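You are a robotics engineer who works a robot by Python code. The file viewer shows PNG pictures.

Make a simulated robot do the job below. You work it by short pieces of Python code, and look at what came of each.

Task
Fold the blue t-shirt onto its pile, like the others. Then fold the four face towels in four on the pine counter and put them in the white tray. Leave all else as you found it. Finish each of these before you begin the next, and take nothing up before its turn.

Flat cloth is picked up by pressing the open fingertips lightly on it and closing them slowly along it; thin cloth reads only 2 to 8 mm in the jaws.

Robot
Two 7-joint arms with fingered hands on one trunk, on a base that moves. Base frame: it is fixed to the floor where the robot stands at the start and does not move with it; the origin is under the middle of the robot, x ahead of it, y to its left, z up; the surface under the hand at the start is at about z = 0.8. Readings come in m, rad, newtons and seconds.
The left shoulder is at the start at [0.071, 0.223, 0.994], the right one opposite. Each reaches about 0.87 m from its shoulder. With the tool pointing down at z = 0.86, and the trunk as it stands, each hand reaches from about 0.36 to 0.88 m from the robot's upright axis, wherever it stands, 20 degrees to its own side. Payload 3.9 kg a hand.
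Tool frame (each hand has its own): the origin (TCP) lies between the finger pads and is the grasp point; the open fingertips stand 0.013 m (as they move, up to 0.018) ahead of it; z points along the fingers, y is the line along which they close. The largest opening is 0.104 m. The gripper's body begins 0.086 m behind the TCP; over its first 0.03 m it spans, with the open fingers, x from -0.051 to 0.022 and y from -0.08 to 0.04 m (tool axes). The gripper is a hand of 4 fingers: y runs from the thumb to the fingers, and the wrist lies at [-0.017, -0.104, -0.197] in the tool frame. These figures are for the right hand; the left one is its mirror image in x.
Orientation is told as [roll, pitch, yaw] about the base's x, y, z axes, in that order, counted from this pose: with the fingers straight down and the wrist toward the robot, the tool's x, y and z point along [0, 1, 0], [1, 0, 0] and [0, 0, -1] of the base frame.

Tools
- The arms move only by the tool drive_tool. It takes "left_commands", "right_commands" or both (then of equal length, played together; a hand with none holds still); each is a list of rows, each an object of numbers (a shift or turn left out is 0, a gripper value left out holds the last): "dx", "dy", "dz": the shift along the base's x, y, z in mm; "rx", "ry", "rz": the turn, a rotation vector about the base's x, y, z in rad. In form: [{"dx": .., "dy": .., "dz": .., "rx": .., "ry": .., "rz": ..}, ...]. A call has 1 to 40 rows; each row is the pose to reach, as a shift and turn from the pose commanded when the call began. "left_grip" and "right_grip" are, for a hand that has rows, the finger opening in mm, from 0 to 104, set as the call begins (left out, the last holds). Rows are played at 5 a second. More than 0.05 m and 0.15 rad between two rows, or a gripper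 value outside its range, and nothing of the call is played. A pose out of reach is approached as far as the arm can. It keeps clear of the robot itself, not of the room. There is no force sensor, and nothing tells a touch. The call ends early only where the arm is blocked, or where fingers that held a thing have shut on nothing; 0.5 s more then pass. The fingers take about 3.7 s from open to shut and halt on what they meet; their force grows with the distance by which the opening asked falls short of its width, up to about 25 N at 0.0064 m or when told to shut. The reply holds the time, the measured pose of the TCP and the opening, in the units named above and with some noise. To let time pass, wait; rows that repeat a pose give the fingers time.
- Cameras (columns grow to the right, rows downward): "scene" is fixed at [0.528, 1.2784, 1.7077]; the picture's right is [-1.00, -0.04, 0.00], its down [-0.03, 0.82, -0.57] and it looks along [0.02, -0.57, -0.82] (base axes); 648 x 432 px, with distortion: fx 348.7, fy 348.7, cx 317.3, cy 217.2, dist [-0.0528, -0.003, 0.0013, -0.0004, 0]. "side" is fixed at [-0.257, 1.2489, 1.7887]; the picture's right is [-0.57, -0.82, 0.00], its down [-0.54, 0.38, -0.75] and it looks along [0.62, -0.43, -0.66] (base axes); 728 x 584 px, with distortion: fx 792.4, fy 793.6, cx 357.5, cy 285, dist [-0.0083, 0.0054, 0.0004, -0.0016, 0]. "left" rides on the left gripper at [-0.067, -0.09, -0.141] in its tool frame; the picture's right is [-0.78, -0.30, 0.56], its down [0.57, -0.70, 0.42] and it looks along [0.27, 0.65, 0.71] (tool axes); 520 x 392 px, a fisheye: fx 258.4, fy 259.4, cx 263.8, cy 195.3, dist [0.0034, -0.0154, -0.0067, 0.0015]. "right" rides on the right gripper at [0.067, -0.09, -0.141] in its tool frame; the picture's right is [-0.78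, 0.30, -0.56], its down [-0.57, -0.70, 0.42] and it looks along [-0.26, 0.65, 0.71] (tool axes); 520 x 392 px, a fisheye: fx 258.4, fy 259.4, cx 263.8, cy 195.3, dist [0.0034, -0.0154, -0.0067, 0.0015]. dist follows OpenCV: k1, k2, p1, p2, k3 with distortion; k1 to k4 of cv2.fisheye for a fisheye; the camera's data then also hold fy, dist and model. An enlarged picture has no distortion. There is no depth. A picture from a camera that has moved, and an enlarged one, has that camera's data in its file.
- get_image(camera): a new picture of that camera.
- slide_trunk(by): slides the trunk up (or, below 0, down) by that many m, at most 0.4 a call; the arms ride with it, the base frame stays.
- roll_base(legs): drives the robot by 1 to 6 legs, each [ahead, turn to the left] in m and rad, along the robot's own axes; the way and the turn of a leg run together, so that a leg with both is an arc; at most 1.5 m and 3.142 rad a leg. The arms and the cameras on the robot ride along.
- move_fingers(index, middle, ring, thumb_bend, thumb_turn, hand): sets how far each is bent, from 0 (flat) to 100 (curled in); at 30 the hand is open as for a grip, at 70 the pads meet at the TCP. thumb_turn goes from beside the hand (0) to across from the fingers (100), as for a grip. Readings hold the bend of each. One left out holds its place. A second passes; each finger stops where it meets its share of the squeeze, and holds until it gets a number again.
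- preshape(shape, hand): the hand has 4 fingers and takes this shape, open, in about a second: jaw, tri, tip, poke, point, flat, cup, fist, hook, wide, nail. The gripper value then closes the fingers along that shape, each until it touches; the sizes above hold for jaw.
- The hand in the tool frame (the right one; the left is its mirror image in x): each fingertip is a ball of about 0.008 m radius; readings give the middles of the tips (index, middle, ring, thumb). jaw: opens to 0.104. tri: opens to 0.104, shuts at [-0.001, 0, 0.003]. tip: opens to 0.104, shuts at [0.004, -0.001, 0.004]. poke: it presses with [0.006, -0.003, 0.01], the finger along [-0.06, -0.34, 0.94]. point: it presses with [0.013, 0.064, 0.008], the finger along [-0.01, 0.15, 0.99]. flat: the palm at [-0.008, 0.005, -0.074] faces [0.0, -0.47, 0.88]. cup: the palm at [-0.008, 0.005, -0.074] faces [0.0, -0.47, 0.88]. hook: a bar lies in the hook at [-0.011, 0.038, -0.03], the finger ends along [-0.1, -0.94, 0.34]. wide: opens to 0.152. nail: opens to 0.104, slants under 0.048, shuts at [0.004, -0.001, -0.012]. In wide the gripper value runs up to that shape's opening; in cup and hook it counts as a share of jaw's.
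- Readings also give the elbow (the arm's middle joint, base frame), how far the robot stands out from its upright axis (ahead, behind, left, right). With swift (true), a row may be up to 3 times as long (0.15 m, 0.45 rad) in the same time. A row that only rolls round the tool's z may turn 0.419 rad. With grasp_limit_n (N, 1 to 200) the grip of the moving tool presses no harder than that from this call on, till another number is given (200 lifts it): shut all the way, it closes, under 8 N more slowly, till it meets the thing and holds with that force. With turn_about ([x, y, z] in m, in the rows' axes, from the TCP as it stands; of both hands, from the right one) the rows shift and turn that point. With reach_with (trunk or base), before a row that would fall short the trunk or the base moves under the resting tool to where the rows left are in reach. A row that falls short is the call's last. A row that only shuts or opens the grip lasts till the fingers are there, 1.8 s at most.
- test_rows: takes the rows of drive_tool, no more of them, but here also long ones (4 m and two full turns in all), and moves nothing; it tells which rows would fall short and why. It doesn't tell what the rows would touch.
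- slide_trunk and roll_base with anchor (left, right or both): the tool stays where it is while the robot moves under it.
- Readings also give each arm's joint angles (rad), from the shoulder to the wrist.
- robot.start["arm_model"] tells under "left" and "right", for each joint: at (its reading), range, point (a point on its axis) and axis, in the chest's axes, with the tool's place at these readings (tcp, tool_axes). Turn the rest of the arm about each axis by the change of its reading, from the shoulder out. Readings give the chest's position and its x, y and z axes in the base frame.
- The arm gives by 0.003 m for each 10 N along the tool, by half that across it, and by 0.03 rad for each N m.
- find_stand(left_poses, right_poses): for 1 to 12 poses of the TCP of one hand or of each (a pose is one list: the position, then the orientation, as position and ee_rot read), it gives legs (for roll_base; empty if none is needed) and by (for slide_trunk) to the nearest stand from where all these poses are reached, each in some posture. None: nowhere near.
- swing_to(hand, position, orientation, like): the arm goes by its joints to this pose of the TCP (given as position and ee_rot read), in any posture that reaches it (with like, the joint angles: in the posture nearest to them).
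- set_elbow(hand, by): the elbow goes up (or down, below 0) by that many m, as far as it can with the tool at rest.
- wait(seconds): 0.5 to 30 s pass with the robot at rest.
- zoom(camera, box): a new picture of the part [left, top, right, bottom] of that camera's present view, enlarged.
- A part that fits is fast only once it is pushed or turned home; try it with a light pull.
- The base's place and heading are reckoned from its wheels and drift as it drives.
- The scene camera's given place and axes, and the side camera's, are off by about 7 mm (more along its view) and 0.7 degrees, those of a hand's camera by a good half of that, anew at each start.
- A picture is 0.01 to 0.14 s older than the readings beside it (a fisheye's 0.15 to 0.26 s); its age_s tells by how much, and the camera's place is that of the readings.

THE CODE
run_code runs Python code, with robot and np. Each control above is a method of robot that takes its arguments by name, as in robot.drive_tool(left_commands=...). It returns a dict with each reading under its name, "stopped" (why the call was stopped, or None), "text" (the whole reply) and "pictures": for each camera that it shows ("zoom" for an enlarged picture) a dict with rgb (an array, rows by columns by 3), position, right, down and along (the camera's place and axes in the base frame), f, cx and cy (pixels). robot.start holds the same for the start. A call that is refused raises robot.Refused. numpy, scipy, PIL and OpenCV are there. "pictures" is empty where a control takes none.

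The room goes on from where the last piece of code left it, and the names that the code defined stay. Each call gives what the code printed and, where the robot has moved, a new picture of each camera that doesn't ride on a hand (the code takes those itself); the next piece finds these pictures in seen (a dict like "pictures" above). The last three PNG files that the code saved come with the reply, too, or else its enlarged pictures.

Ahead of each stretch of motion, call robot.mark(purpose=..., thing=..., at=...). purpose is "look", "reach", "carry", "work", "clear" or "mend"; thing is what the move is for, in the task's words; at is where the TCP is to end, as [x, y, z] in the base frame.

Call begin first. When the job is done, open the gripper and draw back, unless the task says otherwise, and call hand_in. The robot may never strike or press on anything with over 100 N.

Request:
begin()

```text
The code runs in /workdir/runs/start0.
t: 0.0
left_position: [0.4479, 0.4151, 1.0349]
left_ee_rot: [-0.005, -0.003, 0.003]
left_finger_gap: 0.1037
left_shape: jaw
left_bend: [30.0, 30.0, 30.0, 30.0, 98.0]
left_fingertips: [[-0.0121, 0.059, 0.0031], [0.0108, 0.0596, 0.0044], [0.0349, 0.0603, -0.0005], [0.0002, -0.0596, 0.0007]]
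left_joint angles: [0.045, 1.487, 0.714, 2.108, 1.56, -1.7, 0.501]
left_elbow: [0.0981, 0.5129, 0.9899]
right_position: [0.6104, -0.0231, 0.9934]
right_ee_rot: [0.005, -0.004, 0.0]
right_finger_gap: 0.1037
right_shape: jaw
right_bend: [30.0, 30.0, 30.0, 30.0, 98.0]
right_fingertips: [[0.0121, 0.0581, 0.0033], [-0.0114, 0.06, 0.0039], [-0.0355, 0.0581, -0.0007], [-0.0001, -0.0595, 0.0002]]
right_joint angles: [1.772, 0.897, -1.182, 1.431, -1.791, 1.456, -2.211]
right_elbow: [0.337, -0.331, 1.118]
trunk travel left (down, up): [-0.447, 0.493]
robot x, y, heading: [-0.0009, 0.002, -0.002]
stands out: [0.69, 0.24, 0.58, 0.4]
chest position: [0.0002, 0.0002, 0.9942]
chest axes: [[1.0, 0.0, -0.0002], [0.0, 1.0, -0.0001], [0.0002, 0.0001, 1.0]]
at 0 s; pictures: scene, side
```

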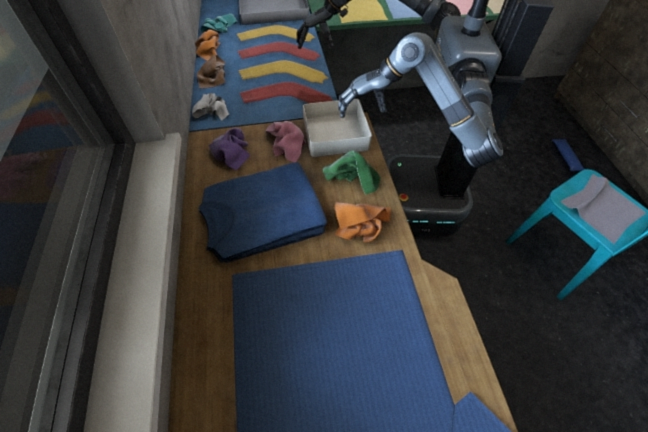

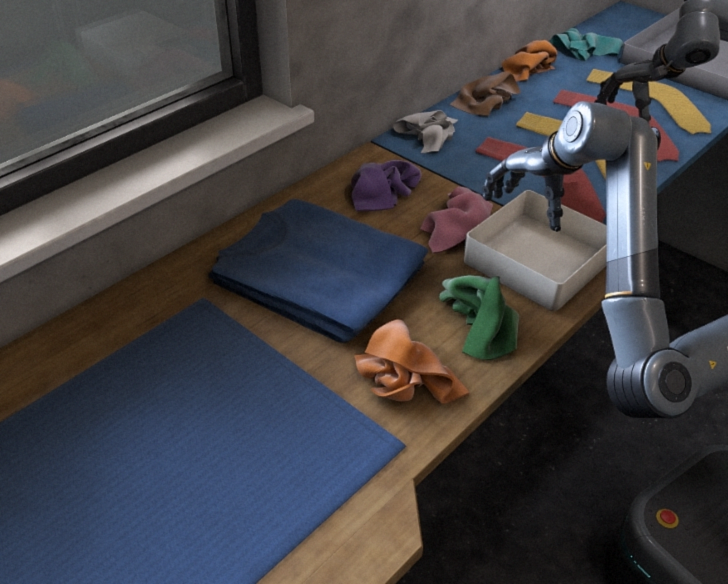

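```python
import numpy as np, cv2
from PIL import Image
print(robot.start.keys())
print(robot.start['arm_model'])
for k,v in robot.start['pictures'].items():
    print(k,{a:b for a,b in v.items() if a!='rgb'})
def save(p,name,s=1):
    im=Image.fromarray(p['rgb'])
    if s!=1: im=im.resize((int(im.width*s),int(im.height*s)),Image.LANCZOS)
    im.save(name)
L=robot.get_image(camera='left');R=robot.get_image(camera='right')
print(L['text'])
save(L['pictures']['left'],'l.png',2);save(R['pictures']['right'],'r.png',2)
save(robot.start['pictures']['scene'],'s.png',2)
```

```text
dict_keys(['stopped', 'text', 't', 'left_position', 'left_ee_rot', 'left_finger_gap', 'left_shape', 'left_bend', 'left_fingertips', 'left_joint angles', 'left_elbow', 'right_position', 'right_ee_rot', 'right_finger_gap', 'right_shape', 'right_bend', 'right_fingertips', 'right_joint angles', 'right_elbow', 'trunk travel left (down, up)', 'robot x, y, heading', 'stands out', 'chest position', 'chest axes', 'pictures', 'arm_model'])
{'left': {'at': [0.0452, 1.48615, 0.71332, 2.10836, 1.55963, -1.7003, 0.50021], 'range': [[-1.15192, 2.96706], [-0.40143, 2.56563], [-2.56563, 2.56563], [0.03491, 2.51327], [-2.86234, 2.86234], [-2.00713, 2.00713], [-3.00197, 3.00197]], 'point': [[0.0698, 0.1534, 0.0001], [0.0708, 0.2229, 0.0001], [0.0722, 0.3093, -0.0072], [0.0974, 0.5124, -0.0038], [0.1761, 0.4872, 0.0733], [0.3424, 0.4321, 0.2371], [0.3756, 0.432, 0.1933]], 'axis': [[0.0, -0.9553, -0.2956], [0.999, -0.0134, 0.0434], [-0.017, -0.9963, 0.084], [0.6855, -0.0728, -0.7244], [-0.6165, 0.4712, -0.6308], [-0.3795, -0.8798, -0.2863], [-0.6044, 0.0015, 0.7966]], 'slides': [False, False, False, False, False, False, False], 'tcp': [0.4475, 0.4148, 0.041], 'tool_axes': [[-0.0029, 1.0, -0.0041], [1.0, 0.0029, 0.0033],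 [0.0033, -0.0041, -1.0]]}, 'right': {'at': [1.77116, 0.8971, -1.18106, 1.43134, -1.79053, 1.45508, -2.21186], 'range': [[-1.15192, 2.96706], [-0.40143, 2.56563], [-2.56563, 2.56563], [0.03491, 2.51327], [-2.86234, 2.86234], [-2.00713, 2.00713], [-3.00197, 3.00197]], 'point': [[0.0698, -0.1537, 0.0001], [0.09, -0.2159, 0.0236], [0.1603, -0.2583, 0.0516], [0.3372, -0.3312, 0.1239], [0.4185, -0.2625, 0.1622], [0.5049, -0.0413, 0.1954], [0.5382, -0.0411, 0.1516]], 'axis': [[0.0, -0.9554, 0.2954], [0.1992, -0.2895, -0.9362], [0.8103, -0.4886, 0.3235], [-0.3936, -0.045, 0.9182], [0.5424, 0.795, 0.2715], [-0.6385, 0.6002, -0.4817], [0.6049, 0.0045, -0.7963]], 'slides': [False, False, False, False, False, False, False], 'tcp': [0.6101, -0.0235, -0.0006], 'tool_axes': [[-0.0006, 1.0, 0.0052], [1.0, 0.0005, 0.0039], [0.0039, 0.0052, -1.0]]}}
scene {'position': array([0.528 , 1.2784, 1.7077]), 'right': array([-0.9993, -0.0381,  0.    ]), 'down': array([-0.0312,  0.8194, -0.5724]), 'along': array([ 0.0218, -0.5719, -0.82  ]), 'f': 348.7, 'cx': 317.3, 'cy': 217.2, 'fy': 348.7, 'dist': array([-0.0528, -0.003 ,  0.0013, -0.0004,  0.    ]), 'model': 'radial', 'age_s': 0.041}
right {'position': array([0.5197, 0.0423, 1.1328]), 'right': array([ 0.2952, -0.7781,  0.5544]), 'down': array([-0.699 , -0.5715, -0.43  ]), 'along': array([ 0.6514, -0.2607, -0.7126]), 'f': 258.4, 'cx': 263.8, 'cy': 195.3, 'fy': 259.4, 'dist': array([ 0.0034, -0.0154, -0.0067,  0.0015]), 'model': 'fisheye', 'age_s': 0.182}
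left {'position': array([0.3571, 0.3478, 1.1758]), 'right': array([-0.2915, -0.7794, -0.5545]), 'down': array([-0.702 ,  0.5681, -0.4296]), 'along': array([ 0.6498,  0.2641, -0.7127]), 'f': 258.4, 'cx': 263.8, 'cy': 195.3, 'fy': 259.4, 'dist': array([ 0.0034, -0.0154, -0.0067,  0.0015]), 'model': 'fisheye', 'age_s': 0.178}
side {'position': array([-0.257 ,  1.2489,  1.7887]), 'right': array([-0.5713, -0.8207,  0.    ]), 'down': array([-0.5391,  0.3753, -0.754 ]), 'along': array([ 0.6189, -0.4308, -0.6569]), 'f': 792.4, 'cx': 357.5, 'cy': 285.0, 'fy': 793.6, 'dist': array([-0.0083,  0.0054,  0.0004, -0.0016,  0.    ]), 'model': 'radial', 'age_s': 0.052}
taken
at 0 s; pictures: l.png, r.png, s.png
```

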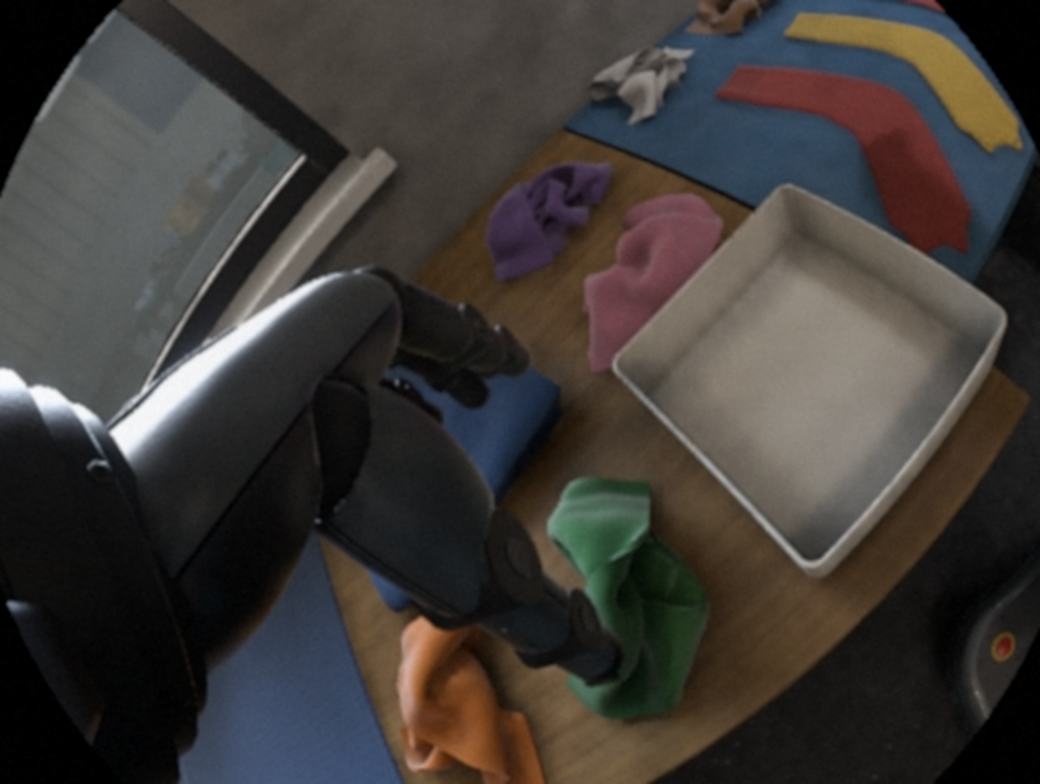

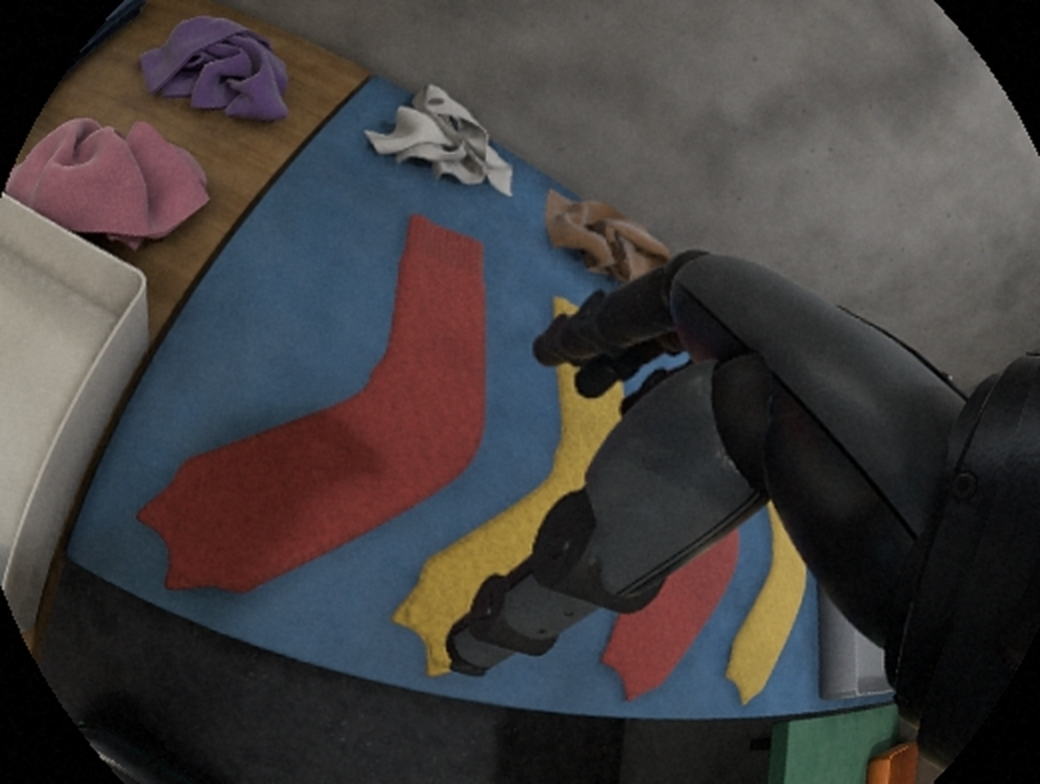

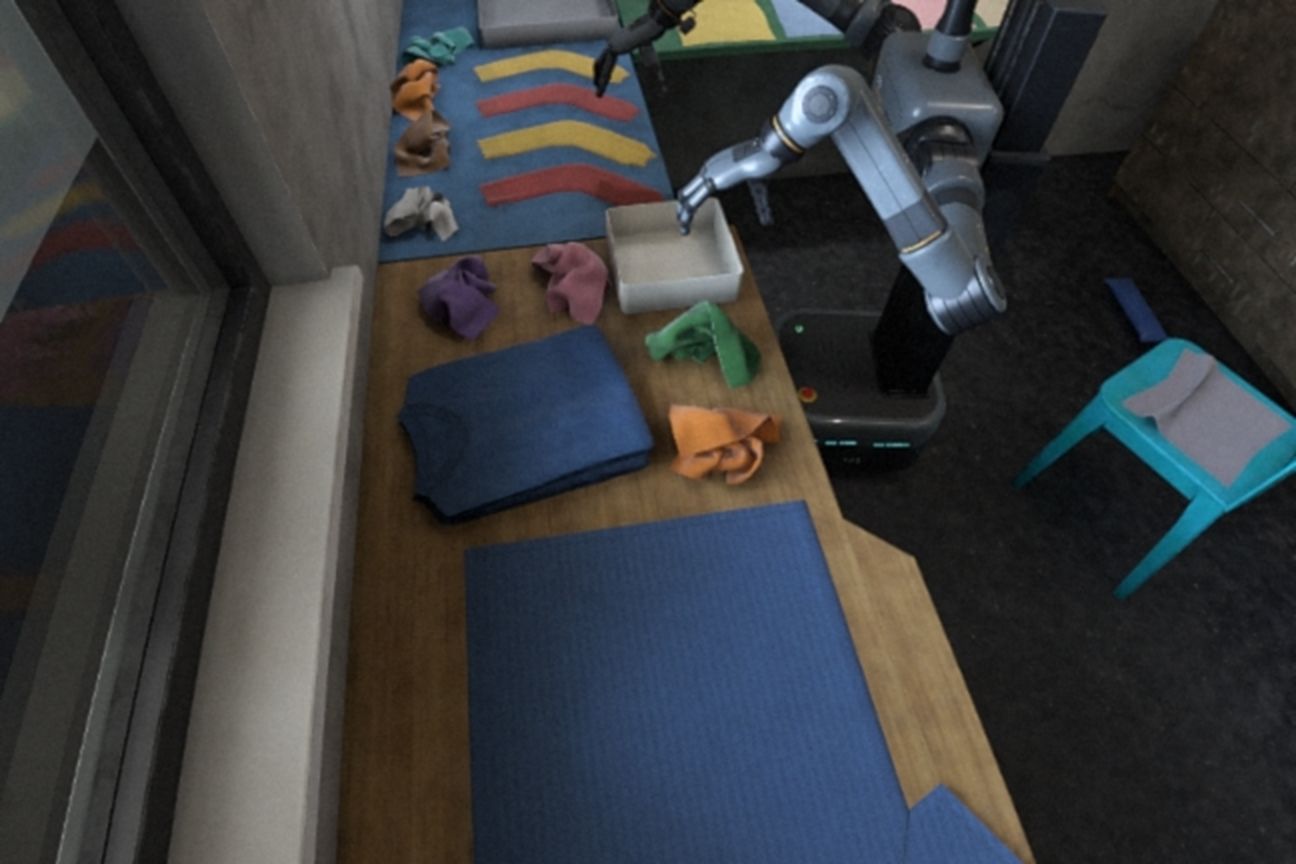

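```python
def proj(p,P):
    P=np.asarray(P,float); sh=P.shape[:-1]; P=P.reshape(-1,3)-p['position']
    x=P@p['right'];y=P@p['down'];z=P@p['along']
    m=p.get('model'); d=p.get('dist')
    if m=='fisheye':
        r=np.hypot(x,y);th=np.arctan2(r,z)
        td=th*(1+d[0]*th**2+d[1]*th**4+d[2]*th**6+d[3]*th**8)
        s=td/np.maximum(r,1e-9);u=x*s;v=y*s
        bad=th>1.25
    else:
        bad=z<=0.01
        u=x/z;v=y/z
        if d is not None and m=='radial':
            r2=u*u+v*v;k=1+d[0]*r2+d[1]*r2**2+d[4]*r2**3
            bad|=r2>2.0
            u,v=u*k+2*d[2]*u*v+d[3]*(r2+2*u*u),v*k+d[2]*(r2+2*v*v)+2*d[3]*u*v
    o=np.stack([p['cx']+p['f']*u,p['cy']+p.get('fy',p['f'])*v],-1)
    o[bad]=-1e4
    return o.reshape(sh+(2,))
def ray(p,u,v):
    m=p.get('model'); d=p.get('dist')
    K=np.array([[p['f'],0,p['cx']],[0,p.get('fy',p['f']),p['cy']],[0,0,1.]])
    pt=np.array([[[u,v]]],float)
    if m=='fisheye':
        a=(u-p['cx'])/p['f'];b=(v-p['cy'])/p['fy'];td=np.hypot(a,b);th=td
        for i in range(30): th=th-(th*(1+d[0]*th**2+d[1]*th**4+d[2]*th**6+d[3]*th**8)-td)
        r=np.array([a/td*np.sin(th),b/td*np.sin(th),np.cos(th)])
    elif m=='radial':
        q=cv2.undistortPoints(pt,K,np.array(d))[0,0];r=np.array([q[0],q[1],1])
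    else: r=np.array([(u-p['cx'])/p['f'],(v-p['cy'])/p.get('fy',p['f']),1])
    r=r[0]*p['right']+r[1]*p['down']+r[2]*p['along'];return r/np.linalg.norm(r)
def hit(p,u,v,z=0.8):
    r=ray(p,u,v);return p['position']+r*(z-p['position'][2])/r[2]
def tri(*obs):
    A=np.zeros((3,3));b=np.zeros(3);rs=[]
    for p,u,v in obs:
        r=ray(p,u,v);M=np.eye(3)-np.outer(r,r);A+=M;b+=M@p['position'];rs.append((M,p['position']))
    X=np.linalg.solve(A,b);return X,[np.linalg.norm(M@(X-c)) for M,c in rs]
def ortho(p,xr,yr,z=0.8,res=0.001,grid=0.1,gain=1.0):
    # picture: up = +x, left = +y
    xs=np.arange(xr[1],xr[0],-res);ys=np.arange(yr[1],yr[0],-res)
    X,Y=np.meshgrid(xs,ys,indexing='ij')
    uv=proj(p,np.stack([X,Y,np.full_like(X,z)],-1)).astype(np.float32)
    im=cv2.remap(p['rgb'],uv[...,0],uv[...,1],cv2.INTER_CUBIC)
    im=np.clip(im*gain,0,255).astype(np.uint8)
    if grid:
        ov=im.copy()
        for x in np.arange(np.ceil(xr[0]/grid)*grid,xr[1],grid):
            r=int(round((xr[1]-x)/res));cv2.line(ov,(0,r),(im.shape[1],r),(255,255,255),1)
        for y in np.arange(np.ceil(yr[0]/grid)*grid,yr[1],grid):
            c=int(round((yr[1]-y)/res));cv2.line(ov,(c,0),(c,im.shape[0]),(255,255,255),1)
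        im=cv2.addWeighted(im,0.75,ov,0.25,0)
        for x in np.arange(np.ceil(xr[0]/grid)*grid,xr[1],grid):
            r=int(round((xr[1]-x)/res));cv2.putText(im,'%.2f'%x,(2,r-2),0,0.42,(255,255,0),1)
        for y in np.arange(np.ceil(yr[0]/grid)*grid,yr[1],grid):
            c=int(round((yr[1]-y)/res));cv2.putText(im,'%.2f'%y,(c+2,12),0,0.42,(255,255,0),1)
    return im
def sv(im,n): Image.fromarray(im).save(n)
S0=robot.start['pictures']['scene'];D0=robot.start['pictures']['side']
sv(ortho(S0,(0.1,1.1),(-0.1,1.5),res=0.00125,gain=1.4),'o1.png')
sv(ortho(D0,(0.1,1.1),(-0.1,1.5),res=0.00125,gain=1.4),'o2.png')
z=robot.zoom(camera='side',box=[190,170,450,370])['pictures']['zoom']
print({a:b for a,b in z.items() if a!='rgb'},z['rgb'].shape)
sv(np.clip(z['rgb']*1.8,0,255).astype(np.uint8),'z.png')
```

```text
{'position': array([-0.257 ,  1.2489,  1.7887]), 'right': array([-0.5713, -0.8207,  0.    ]), 'down': array([-0.5391,  0.3753, -0.754 ]), 'along': array([ 0.6189, -0.4308, -0.6569]), 'f': 2218.9, 'cx': 468.6, 'cy': 332.4, 'age_s': 0.052} (581, 728, 3)
at 0 s; pictures: o1.png, o2.png, z.png
```

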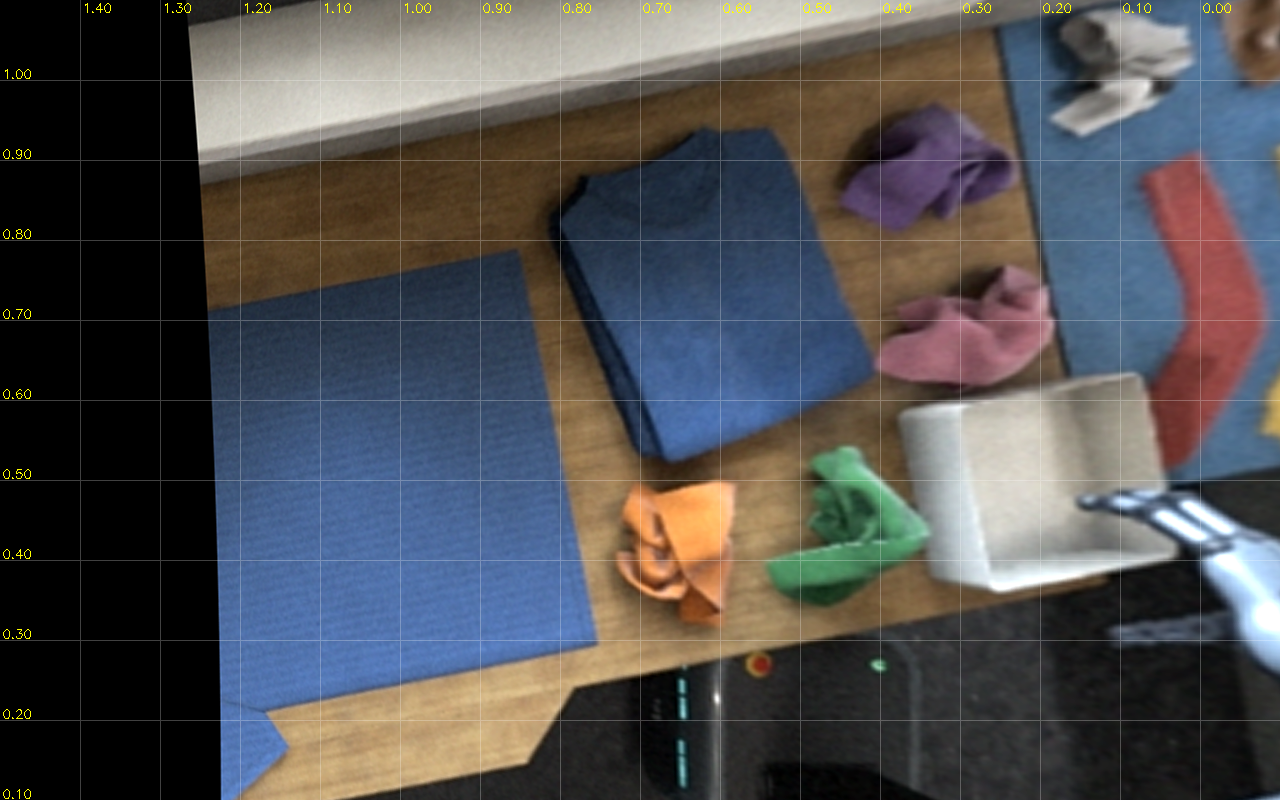

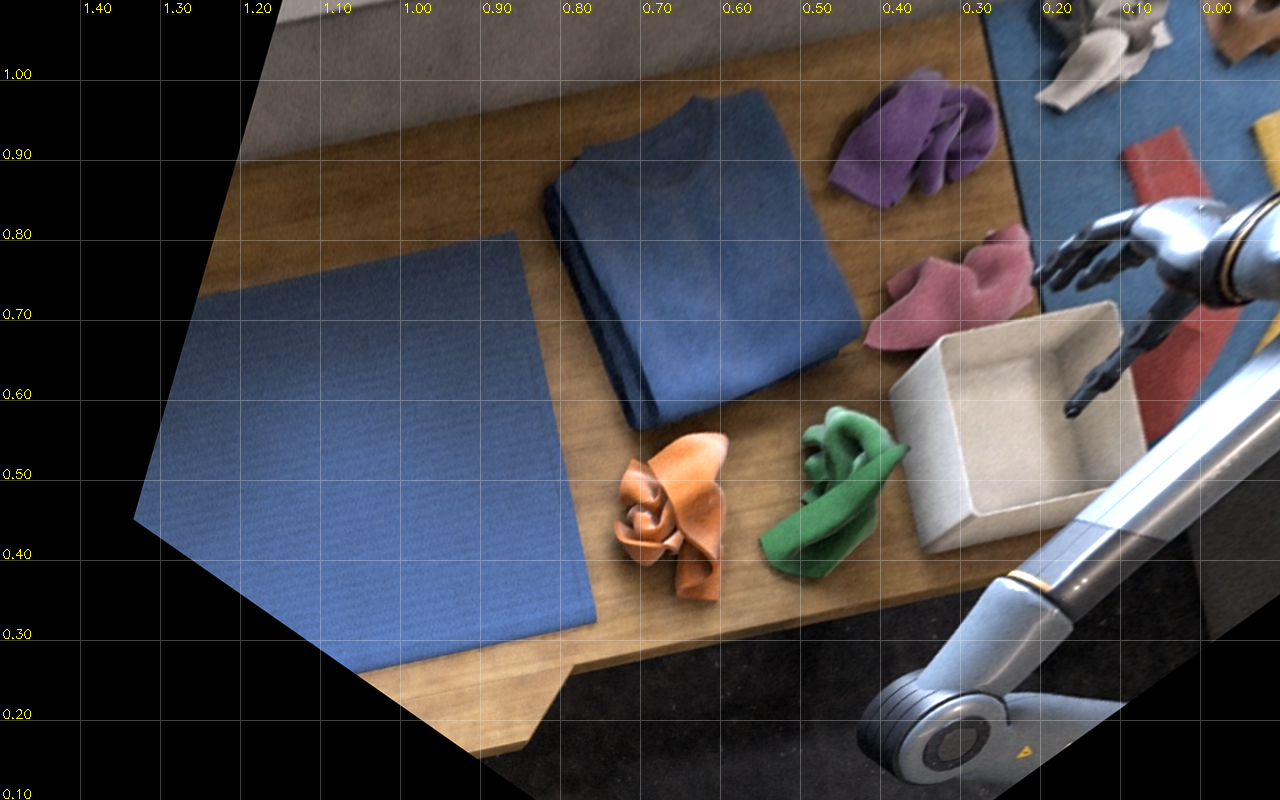

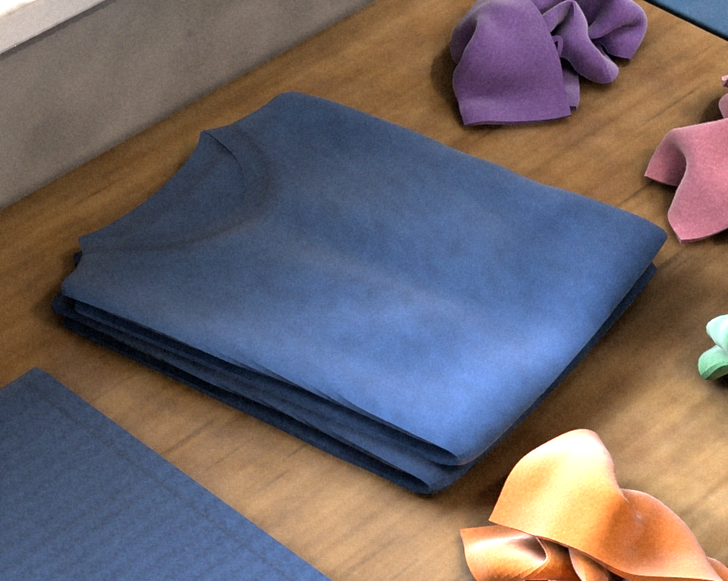

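```python
def zm(cam,box,name,gain=1.5):
    z=robot.zoom(camera=cam,box=box)['pictures']['zoom']
    sv(np.clip(z['rgb']*gain,0,255).astype(np.uint8),name);return z
sv(ortho(S0,(-1.4,0.8),(-0.9,1.3),z=0,res=0.0025,grid=0.2,gain=2.5),'o1.png')
z1=zm('scene',[330,230,540,432],'z1.png')
z2=zm('scene',[180,140,420,300],'z2.png',1.8)
for n,a,b in [('hem near',(403,250.5),(405,446)),('hem far',(232.5,275),(204.5,298)),('notch',(421,259),(414,480)),('notch2',(458,278),(421,546)),('corner',(189,131.5),(371,142))]:
    print(n,tri((S0,*a),(D0,*b)))
```

```text
hem near (array([0.30113583, 0.77577628, 0.8364487 ]), [np.float64(0.0015952362973442231), np.float64(0.0015952362973441338)])
hem far (array([0.77937438, 0.8664824 , 0.82539676]), [np.float64(0.0008334036582852683), np.float64(0.0008334036582851606)])
notch (array([0.25030402, 0.79776925, 0.82892167]), [np.float64(0.00133323199687875), np.float64(0.00133323199687869)])
notch2 (array([0.15824197, 0.85815084, 0.83781794]), [np.float64(0.0013030711530632932), np.float64(0.001303071153063378)])
corner (array([1.04275103, 0.30332322, 0.83400358]), [np.float64(0.0046212531748771575), np.float64(0.0046212531748772556)])
at 0 s; pictures: o1.png, z1.png, z2.png
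```

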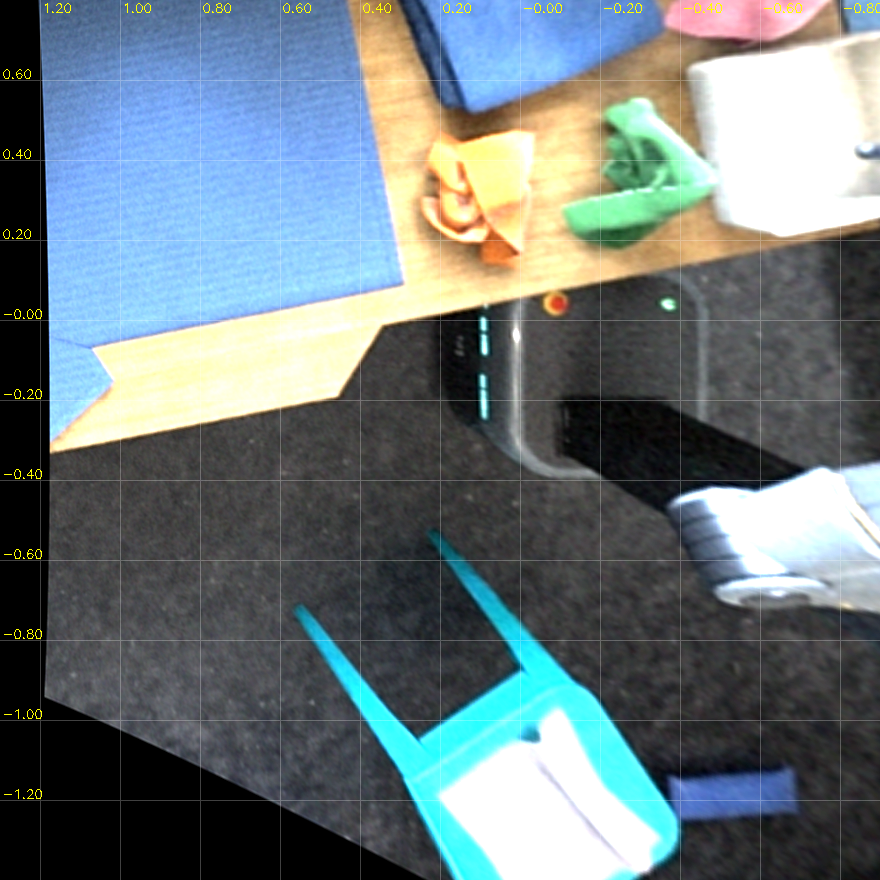

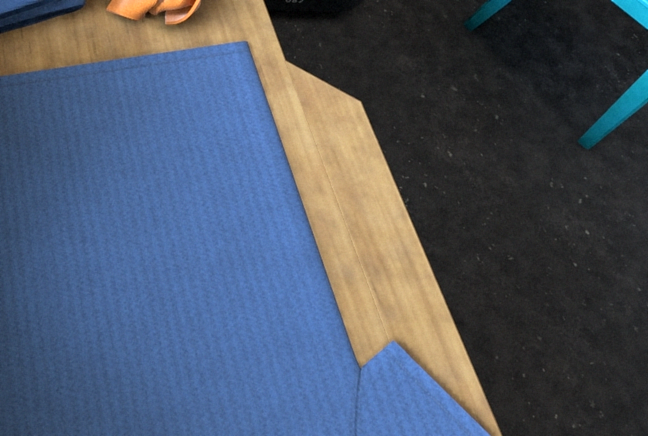

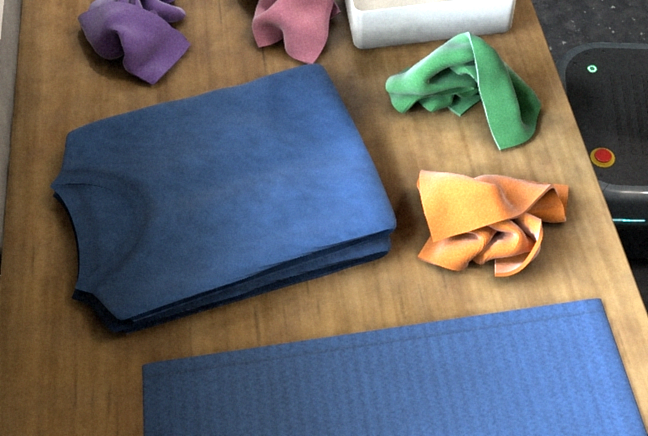

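```python
import time
SZ={'scene':(648,432),'side':(728,584),'left':(520,392),'right':(520,392)}
def tiles(cam,box,n=3):
    # enlarged tiles (about n times) that cover box
    W,H=SZ[cam];tw,th=W/n,H/n
    l,t,r,b=max(box[0],0),max(box[1],0),min(box[2],W),min(box[3],H)
    nx=max(1,int(np.ceil((r-l-tw*0.15)/(tw*0.85))));ny=max(1,int(np.ceil((b-t-th*0.15)/(th*0.85))))
    xs=np.linspace(l,r-tw,nx) if nx>1 else [(l+r-tw)/2];ys=np.linspace(t,b-th,ny) if ny>1 else [(t+b-th)/2]
    out=[]
    for y in ys:
        for x in xs:
            x=min(max(x,0),W-tw);y=min(max(y,0),H-th)
            try: out.append(robot.zoom(camera=cam,box=[int(x),int(y),int(x+tw),int(y+th)])['pictures']['zoom'])
            except robot.Refused as e: print('ref',e)
    return out
t0=time.time()
TL=tiles('left',[0,0,520,392],2.5);print(len(TL),time.time()-t0)
for z in TL[:9]: print({a:b for a,b in z.items() if a!='rgb'},z['rgb'].shape)
sv(np.vstack([np.hstack([z['rgb'] for z in TL[i*3:i*3+3]]) for i in range(3)]),'z.png')
```

```text
9 3.8486640453338623
{'position': array([0.3571, 0.3478, 1.1758]), 'right': array([-0.2915, -0.7794, -0.5545]), 'down': array([-0.702 ,  0.5681, -0.4296]), 'along': array([ 0.6498,  0.2641, -0.7127]), 'f': 261.4, 'cx': 560.4, 'cy': 560.4, 'age_s': 0.178} (520, 520, 3)
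{'position': array([0.3571, 0.3478, 1.1758]), 'right': array([-0.2915, -0.7794, -0.5545]), 'down': array([-0.702 ,  0.5681, -0.4296]), 'along': array([ 0.6498,  0.2641, -0.7127]), 'f': 473.9, 'cx': 271.1, 'cy': 540.7, 'age_s': 0.178} (520, 520, 3)
{'position': array([0.3571, 0.3478, 1.1758]), 'right': array([-0.2915, -0.7794, -0.5545]), 'down': array([-0.702 ,  0.5681, -0.4296]), 'along': array([ 0.6498,  0.2641, -0.7127]), 'f': 261.2, 'cx': -40.5, 'cy': 560.1, 'age_s': 0.178} (520, 520, 3)
{'position': array([0.3571, 0.3478, 1.1758]), 'right': array([-0.2915, -0.7794, -0.5545]), 'down': array([-0.702 ,  0.5681, -0.4296]), 'along': array([ 0.6498,  0.2641, -0.7127]), 'f': 317.9, 'cx': 589.5, 'cy': 259.3, 'age_s': 0.178} (520, 520, 3)
{'position': array([0.3571, 0.3478, 1.1758]), 'right': array([-0.2915, -0.7794, -0.5545]), 'down': array([-0.702 ,  0.5681, -0.4296]), 'along': array([ 0.6498,  0.2641, -0.7127]), 'f': 590.4, 'cx': 270.5, 'cy': 259.4, 'age_s': 0.178} (520, 520, 3)
{'position': array([0.3571, 0.3478, 1.1758]), 'right': array([-0.2915, -0.7794, -0.5545]), 'down': array([-0.702 ,  0.5681, -0.4296]), 'along': array([ 0.6498,  0.2641, -0.7127]), 'f': 341.7, 'cx': -64.6, 'cy': 259.3, 'age_s': 0.178} (520, 520, 3)
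{'position': array([0.3571, 0.3478, 1.1758]), 'right': array([-0.2915, -0.7794, -0.5545]), 'down': array([-0.702 ,  0.5681, -0.4296]), 'along': array([ 0.6498,  0.2641, -0.7127]), 'f': 261.6, 'cx': 560.8, 'cy': -41.2, 'age_s': 0.178} (520, 520, 3)
{'position': array([0.3571, 0.3478, 1.1758]), 'right': array([-0.2915, -0.7794, -0.5545]), 'down': array([-0.702 ,  0.5681, -0.4296]), 'along': array([ 0.6498,  0.2641, -0.7127]), 'f': 471.7, 'cx': 271.0, 'cy': -23.1, 'age_s': 0.178} (520, 520, 3)
{'position': array([0.3571, 0.3478, 1.1758]), 'right': array([-0.2915, -0.7794, -0.5545]), 'down': array([-0.702 ,  0.5681, -0.4296]), 'along': array([ 0.6498,  0.2641, -0.7127]), 'f': 261.5, 'cx': -41.0, 'cy': -41.0, 'age_s': 0.178} (520, 520, 3)
at 0 s; pictures: z.png
```

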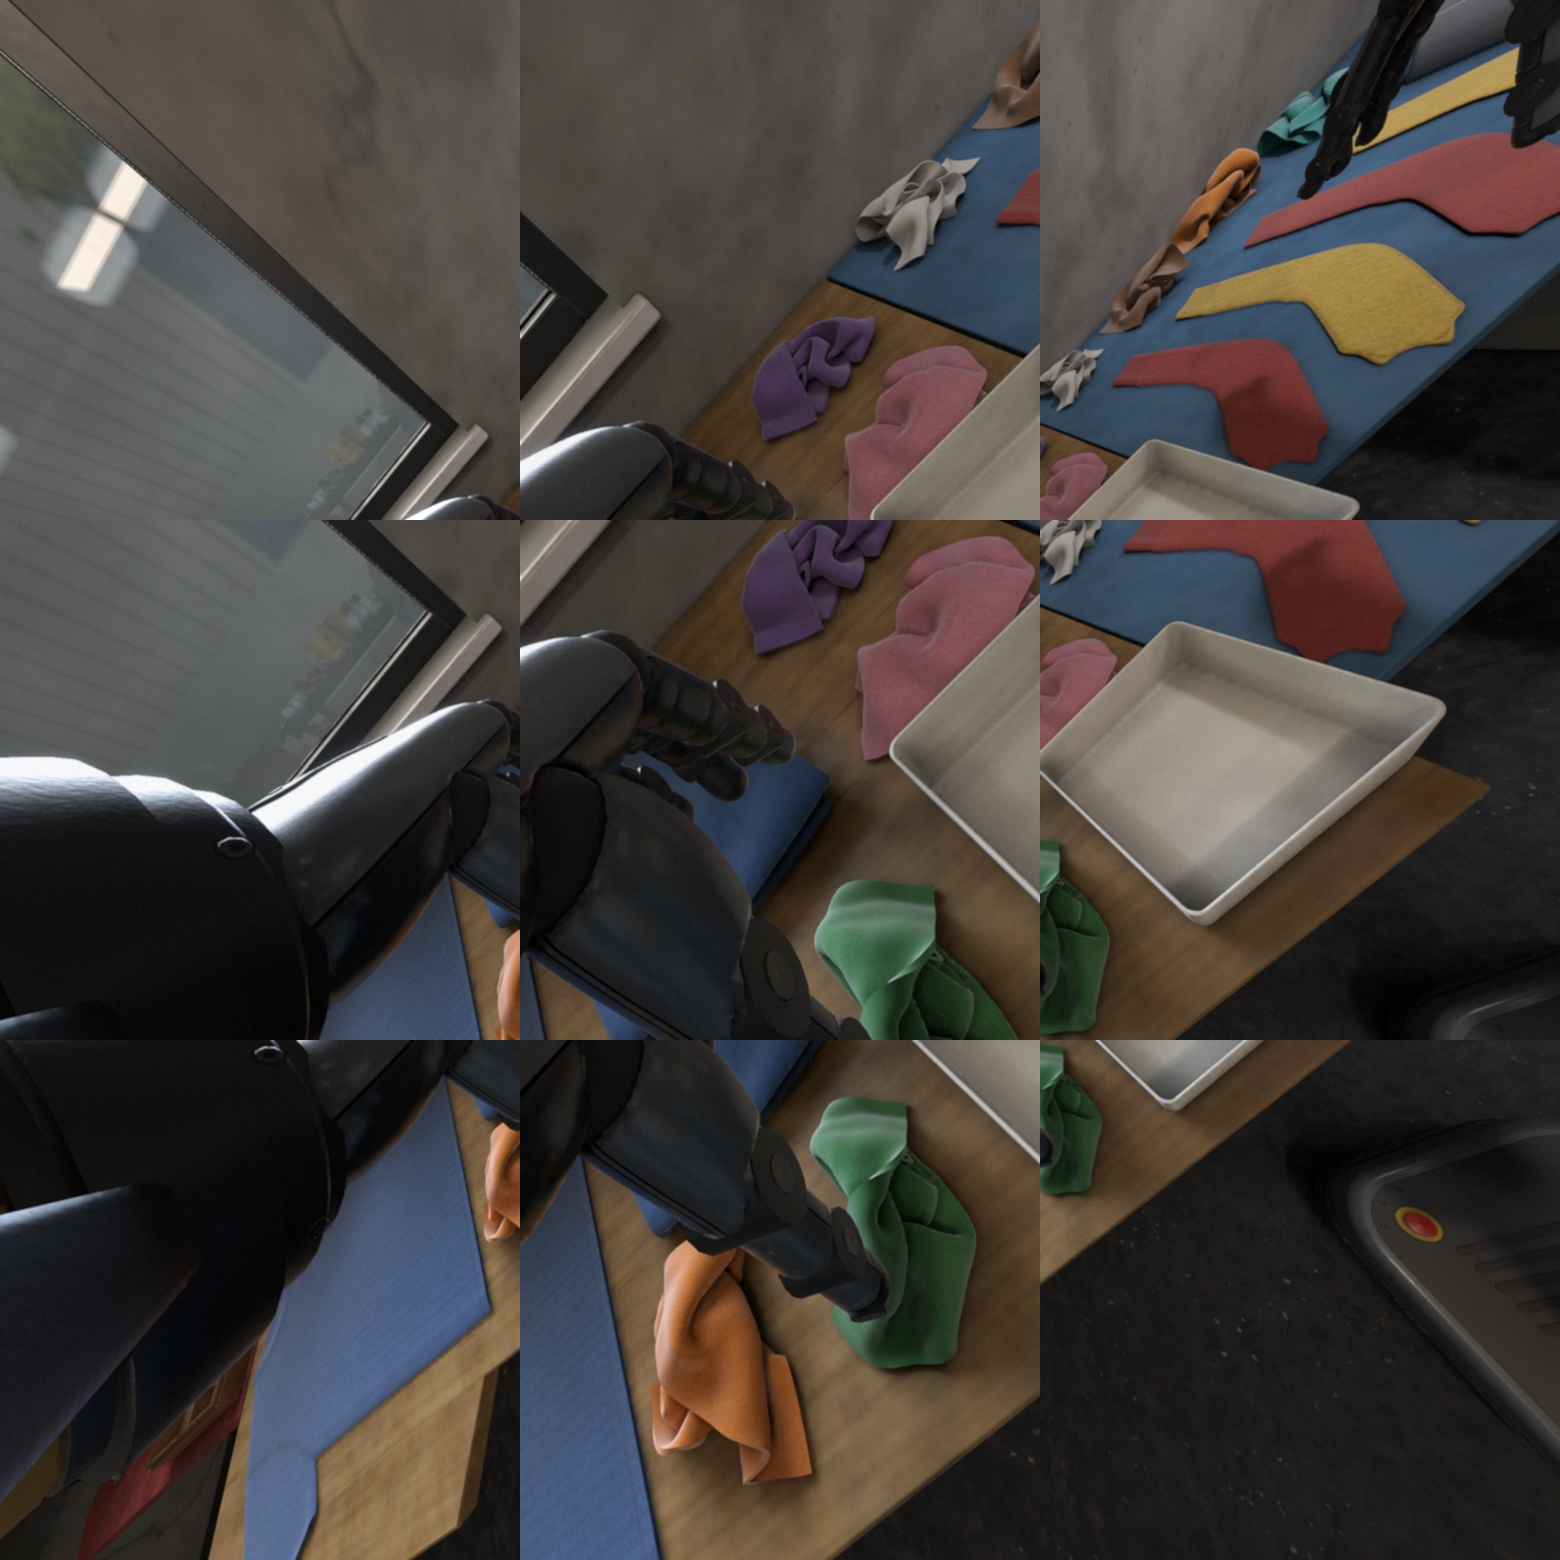

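```python
def mosaic(T,xr,yr,z=0.825,res=0.001,grid=0.1,gain=1.4,M=None):
    # up=+x, left=+y ; M: optional function mapping plane points to the frame of the pictures
    xs=xr[1]-res*np.arange(int(round((xr[1]-xr[0])/res)));ys=yr[1]-res*np.arange(int(round((yr[1]-yr[0])/res)))
    X,Y=np.meshgrid(xs,ys,indexing='ij');P=np.stack([X,Y,np.full_like(X,z)],-1)
    if M is not None: P=M(P)
    acc=np.zeros(X.shape+(3,),np.float32);W=np.zeros(X.shape,np.float32)
    for p in T:
        uv=proj(p,P).astype(np.float32);h,w=p['rgb'].shape[:2]
        m=np.minimum(np.minimum(uv[...,0],w-1-uv[...,0]),np.minimum(uv[...,1],h-1-uv[...,1]))
        wt=np.clip(m/30,0,1)*(p['f']/500)**4
        if wt.max()<=0: continue
        acc+=cv2.remap(p['rgb'],uv[...,0],uv[...,1],cv2.INTER_LINEAR)*wt[...,None];W+=wt
    im=acc/np.maximum(W,1e-6)[...,None]
    im=(255*np.clip(im/255,0,1)**(1/gain)).astype(np.uint8)
    if grid:
        ov=im.copy()
        gx=np.arange(np.ceil(xr[0]/grid-1e-6)*grid,xr[1],grid);gy=np.arange(np.ceil(yr[0]/grid-1e-6)*grid,yr[1],grid)
        for x in gx:
            r=int(round((xr[1]-x)/res));cv2.line(ov,(0,r),(im.shape[1],r),(255,255,255),1)
        for y in gy:
            c=int(round((yr[1]-y)/res));cv2.line(ov,(c,0),(c,im.shape[0]),(255,255,255),1)
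        im=cv2.addWeighted(im,0.78,ov,0.22,0)
        for x in gx:
            r=int(round((xr[1]-x)/res));cv2.putText(im,'%.2f'%x,(2,r-2),0,0.42,(255,255,0),1)
        for y in gy:
            c=int(round((yr[1]-y)/res));cv2.putText(im,'%.2f'%y,(c+2,12),0,0.42,(255,255,0),1)
    return im
TR=tiles('right',[0,0,520,392],2.5)
TS=tiles('scene',[150,0,540,432],4)
TD=tiles('side',[0,0,728,584],2.2)
print(len(TS),len(TD))
sv(mosaic(TS,(0.1,1.1),(-0.2,1.3)),'o1.png')
sv(mosaic(TD,(0.1,1.1),(-0.2,1.3)),'o2.png')
sv(mosaic(TL,(0.1,1.1),(-0.2,1.3)),'o3.png')
```

```text
15 9
at 0 s; pictures: o1.png, o2.png, o3.png
```

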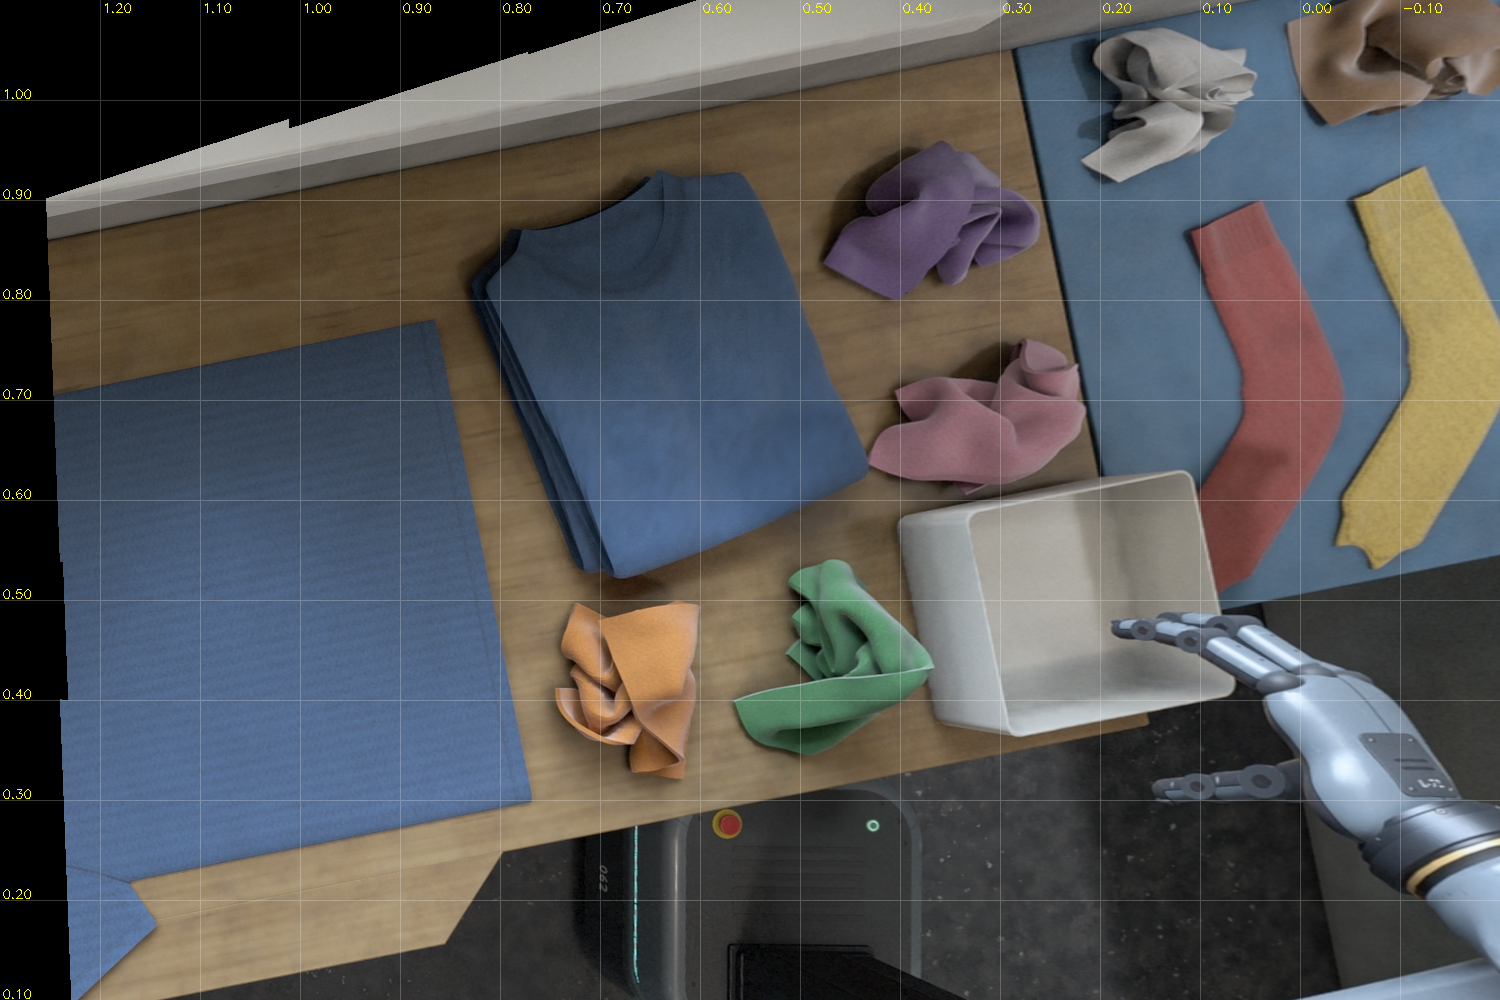

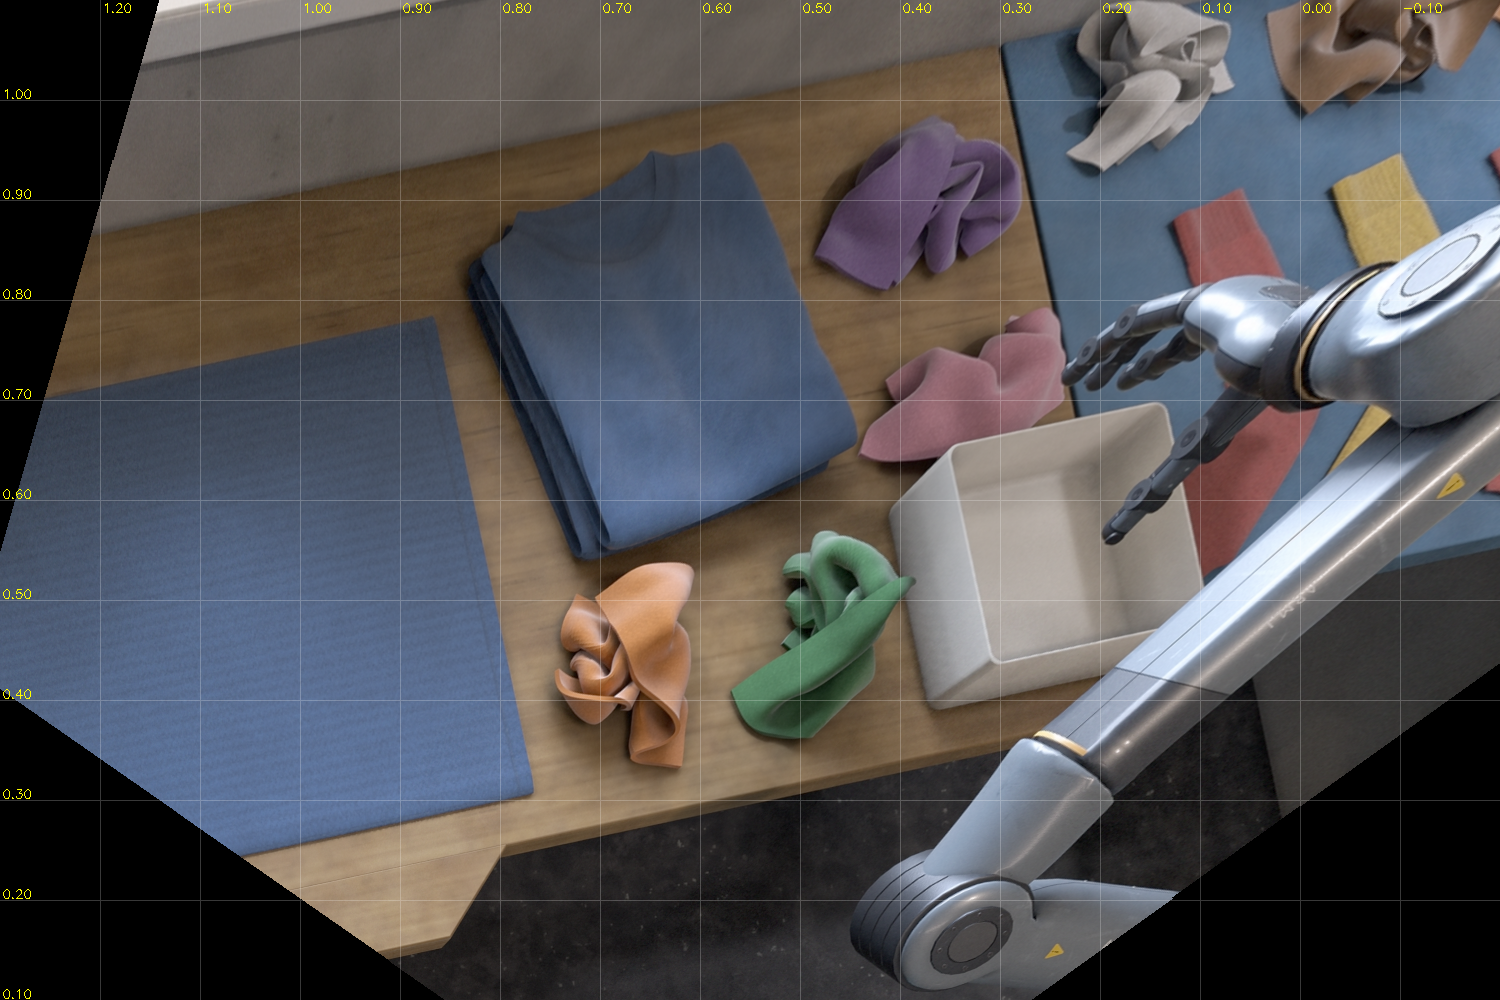

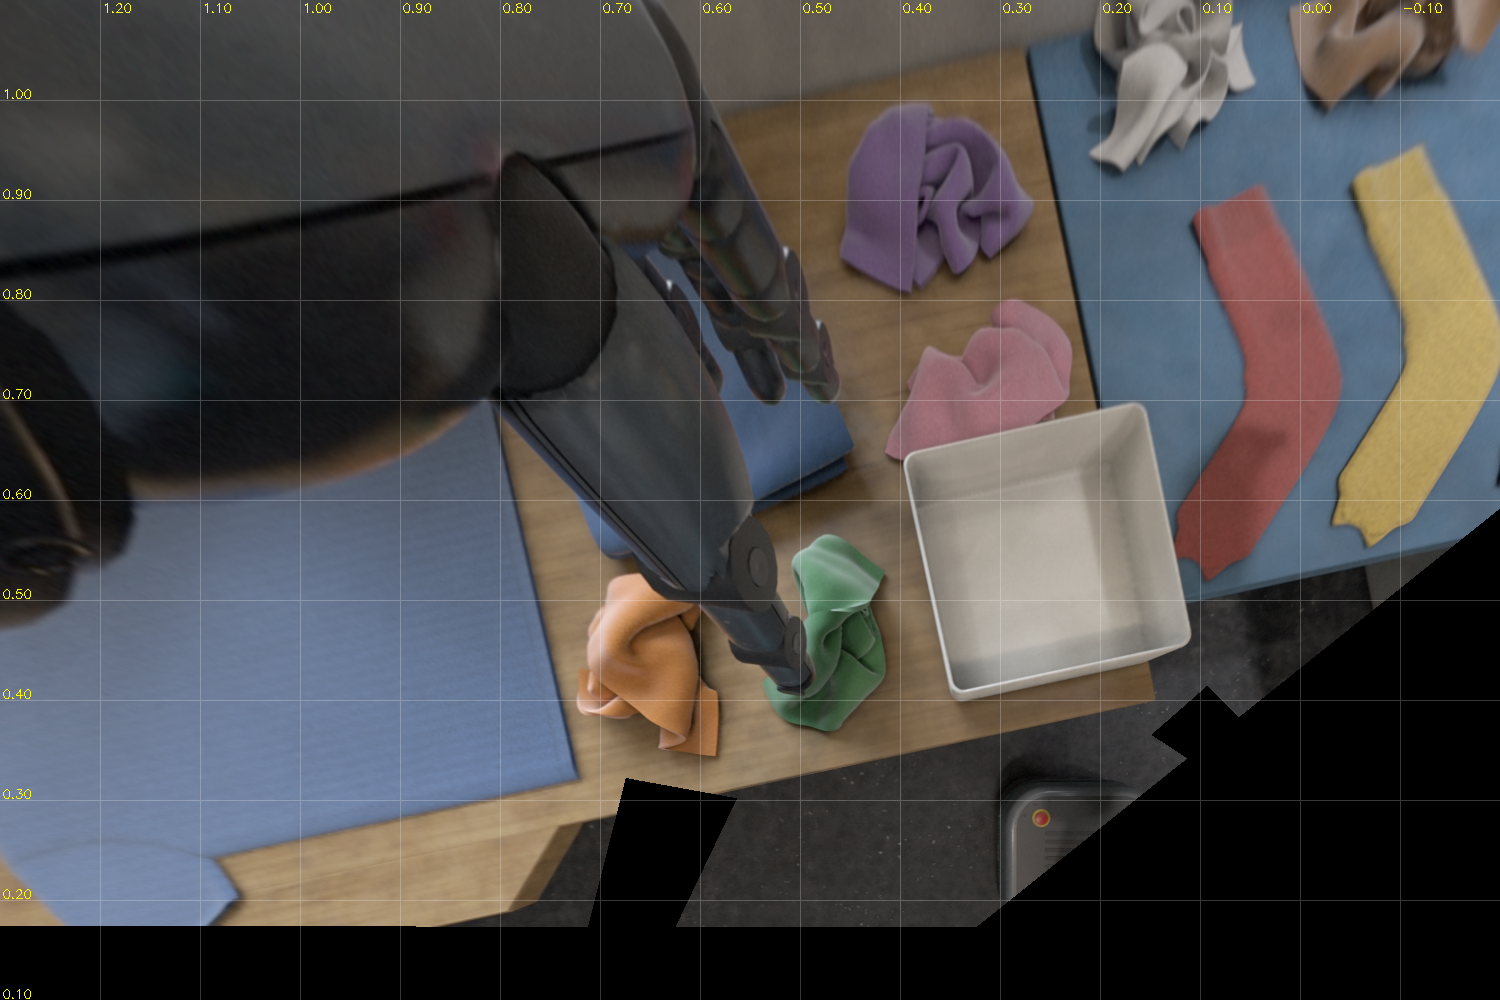

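```python
sv(mosaic(TR,(0.1,1.1),(-0.2,1.3)),'o1.png')
sv(mosaic(TL,(-0.2,1.0),(0.6,2.2),res=0.002),'o2.png')
```

```text
at 0 s; pictures: o1.png, o2.png
```

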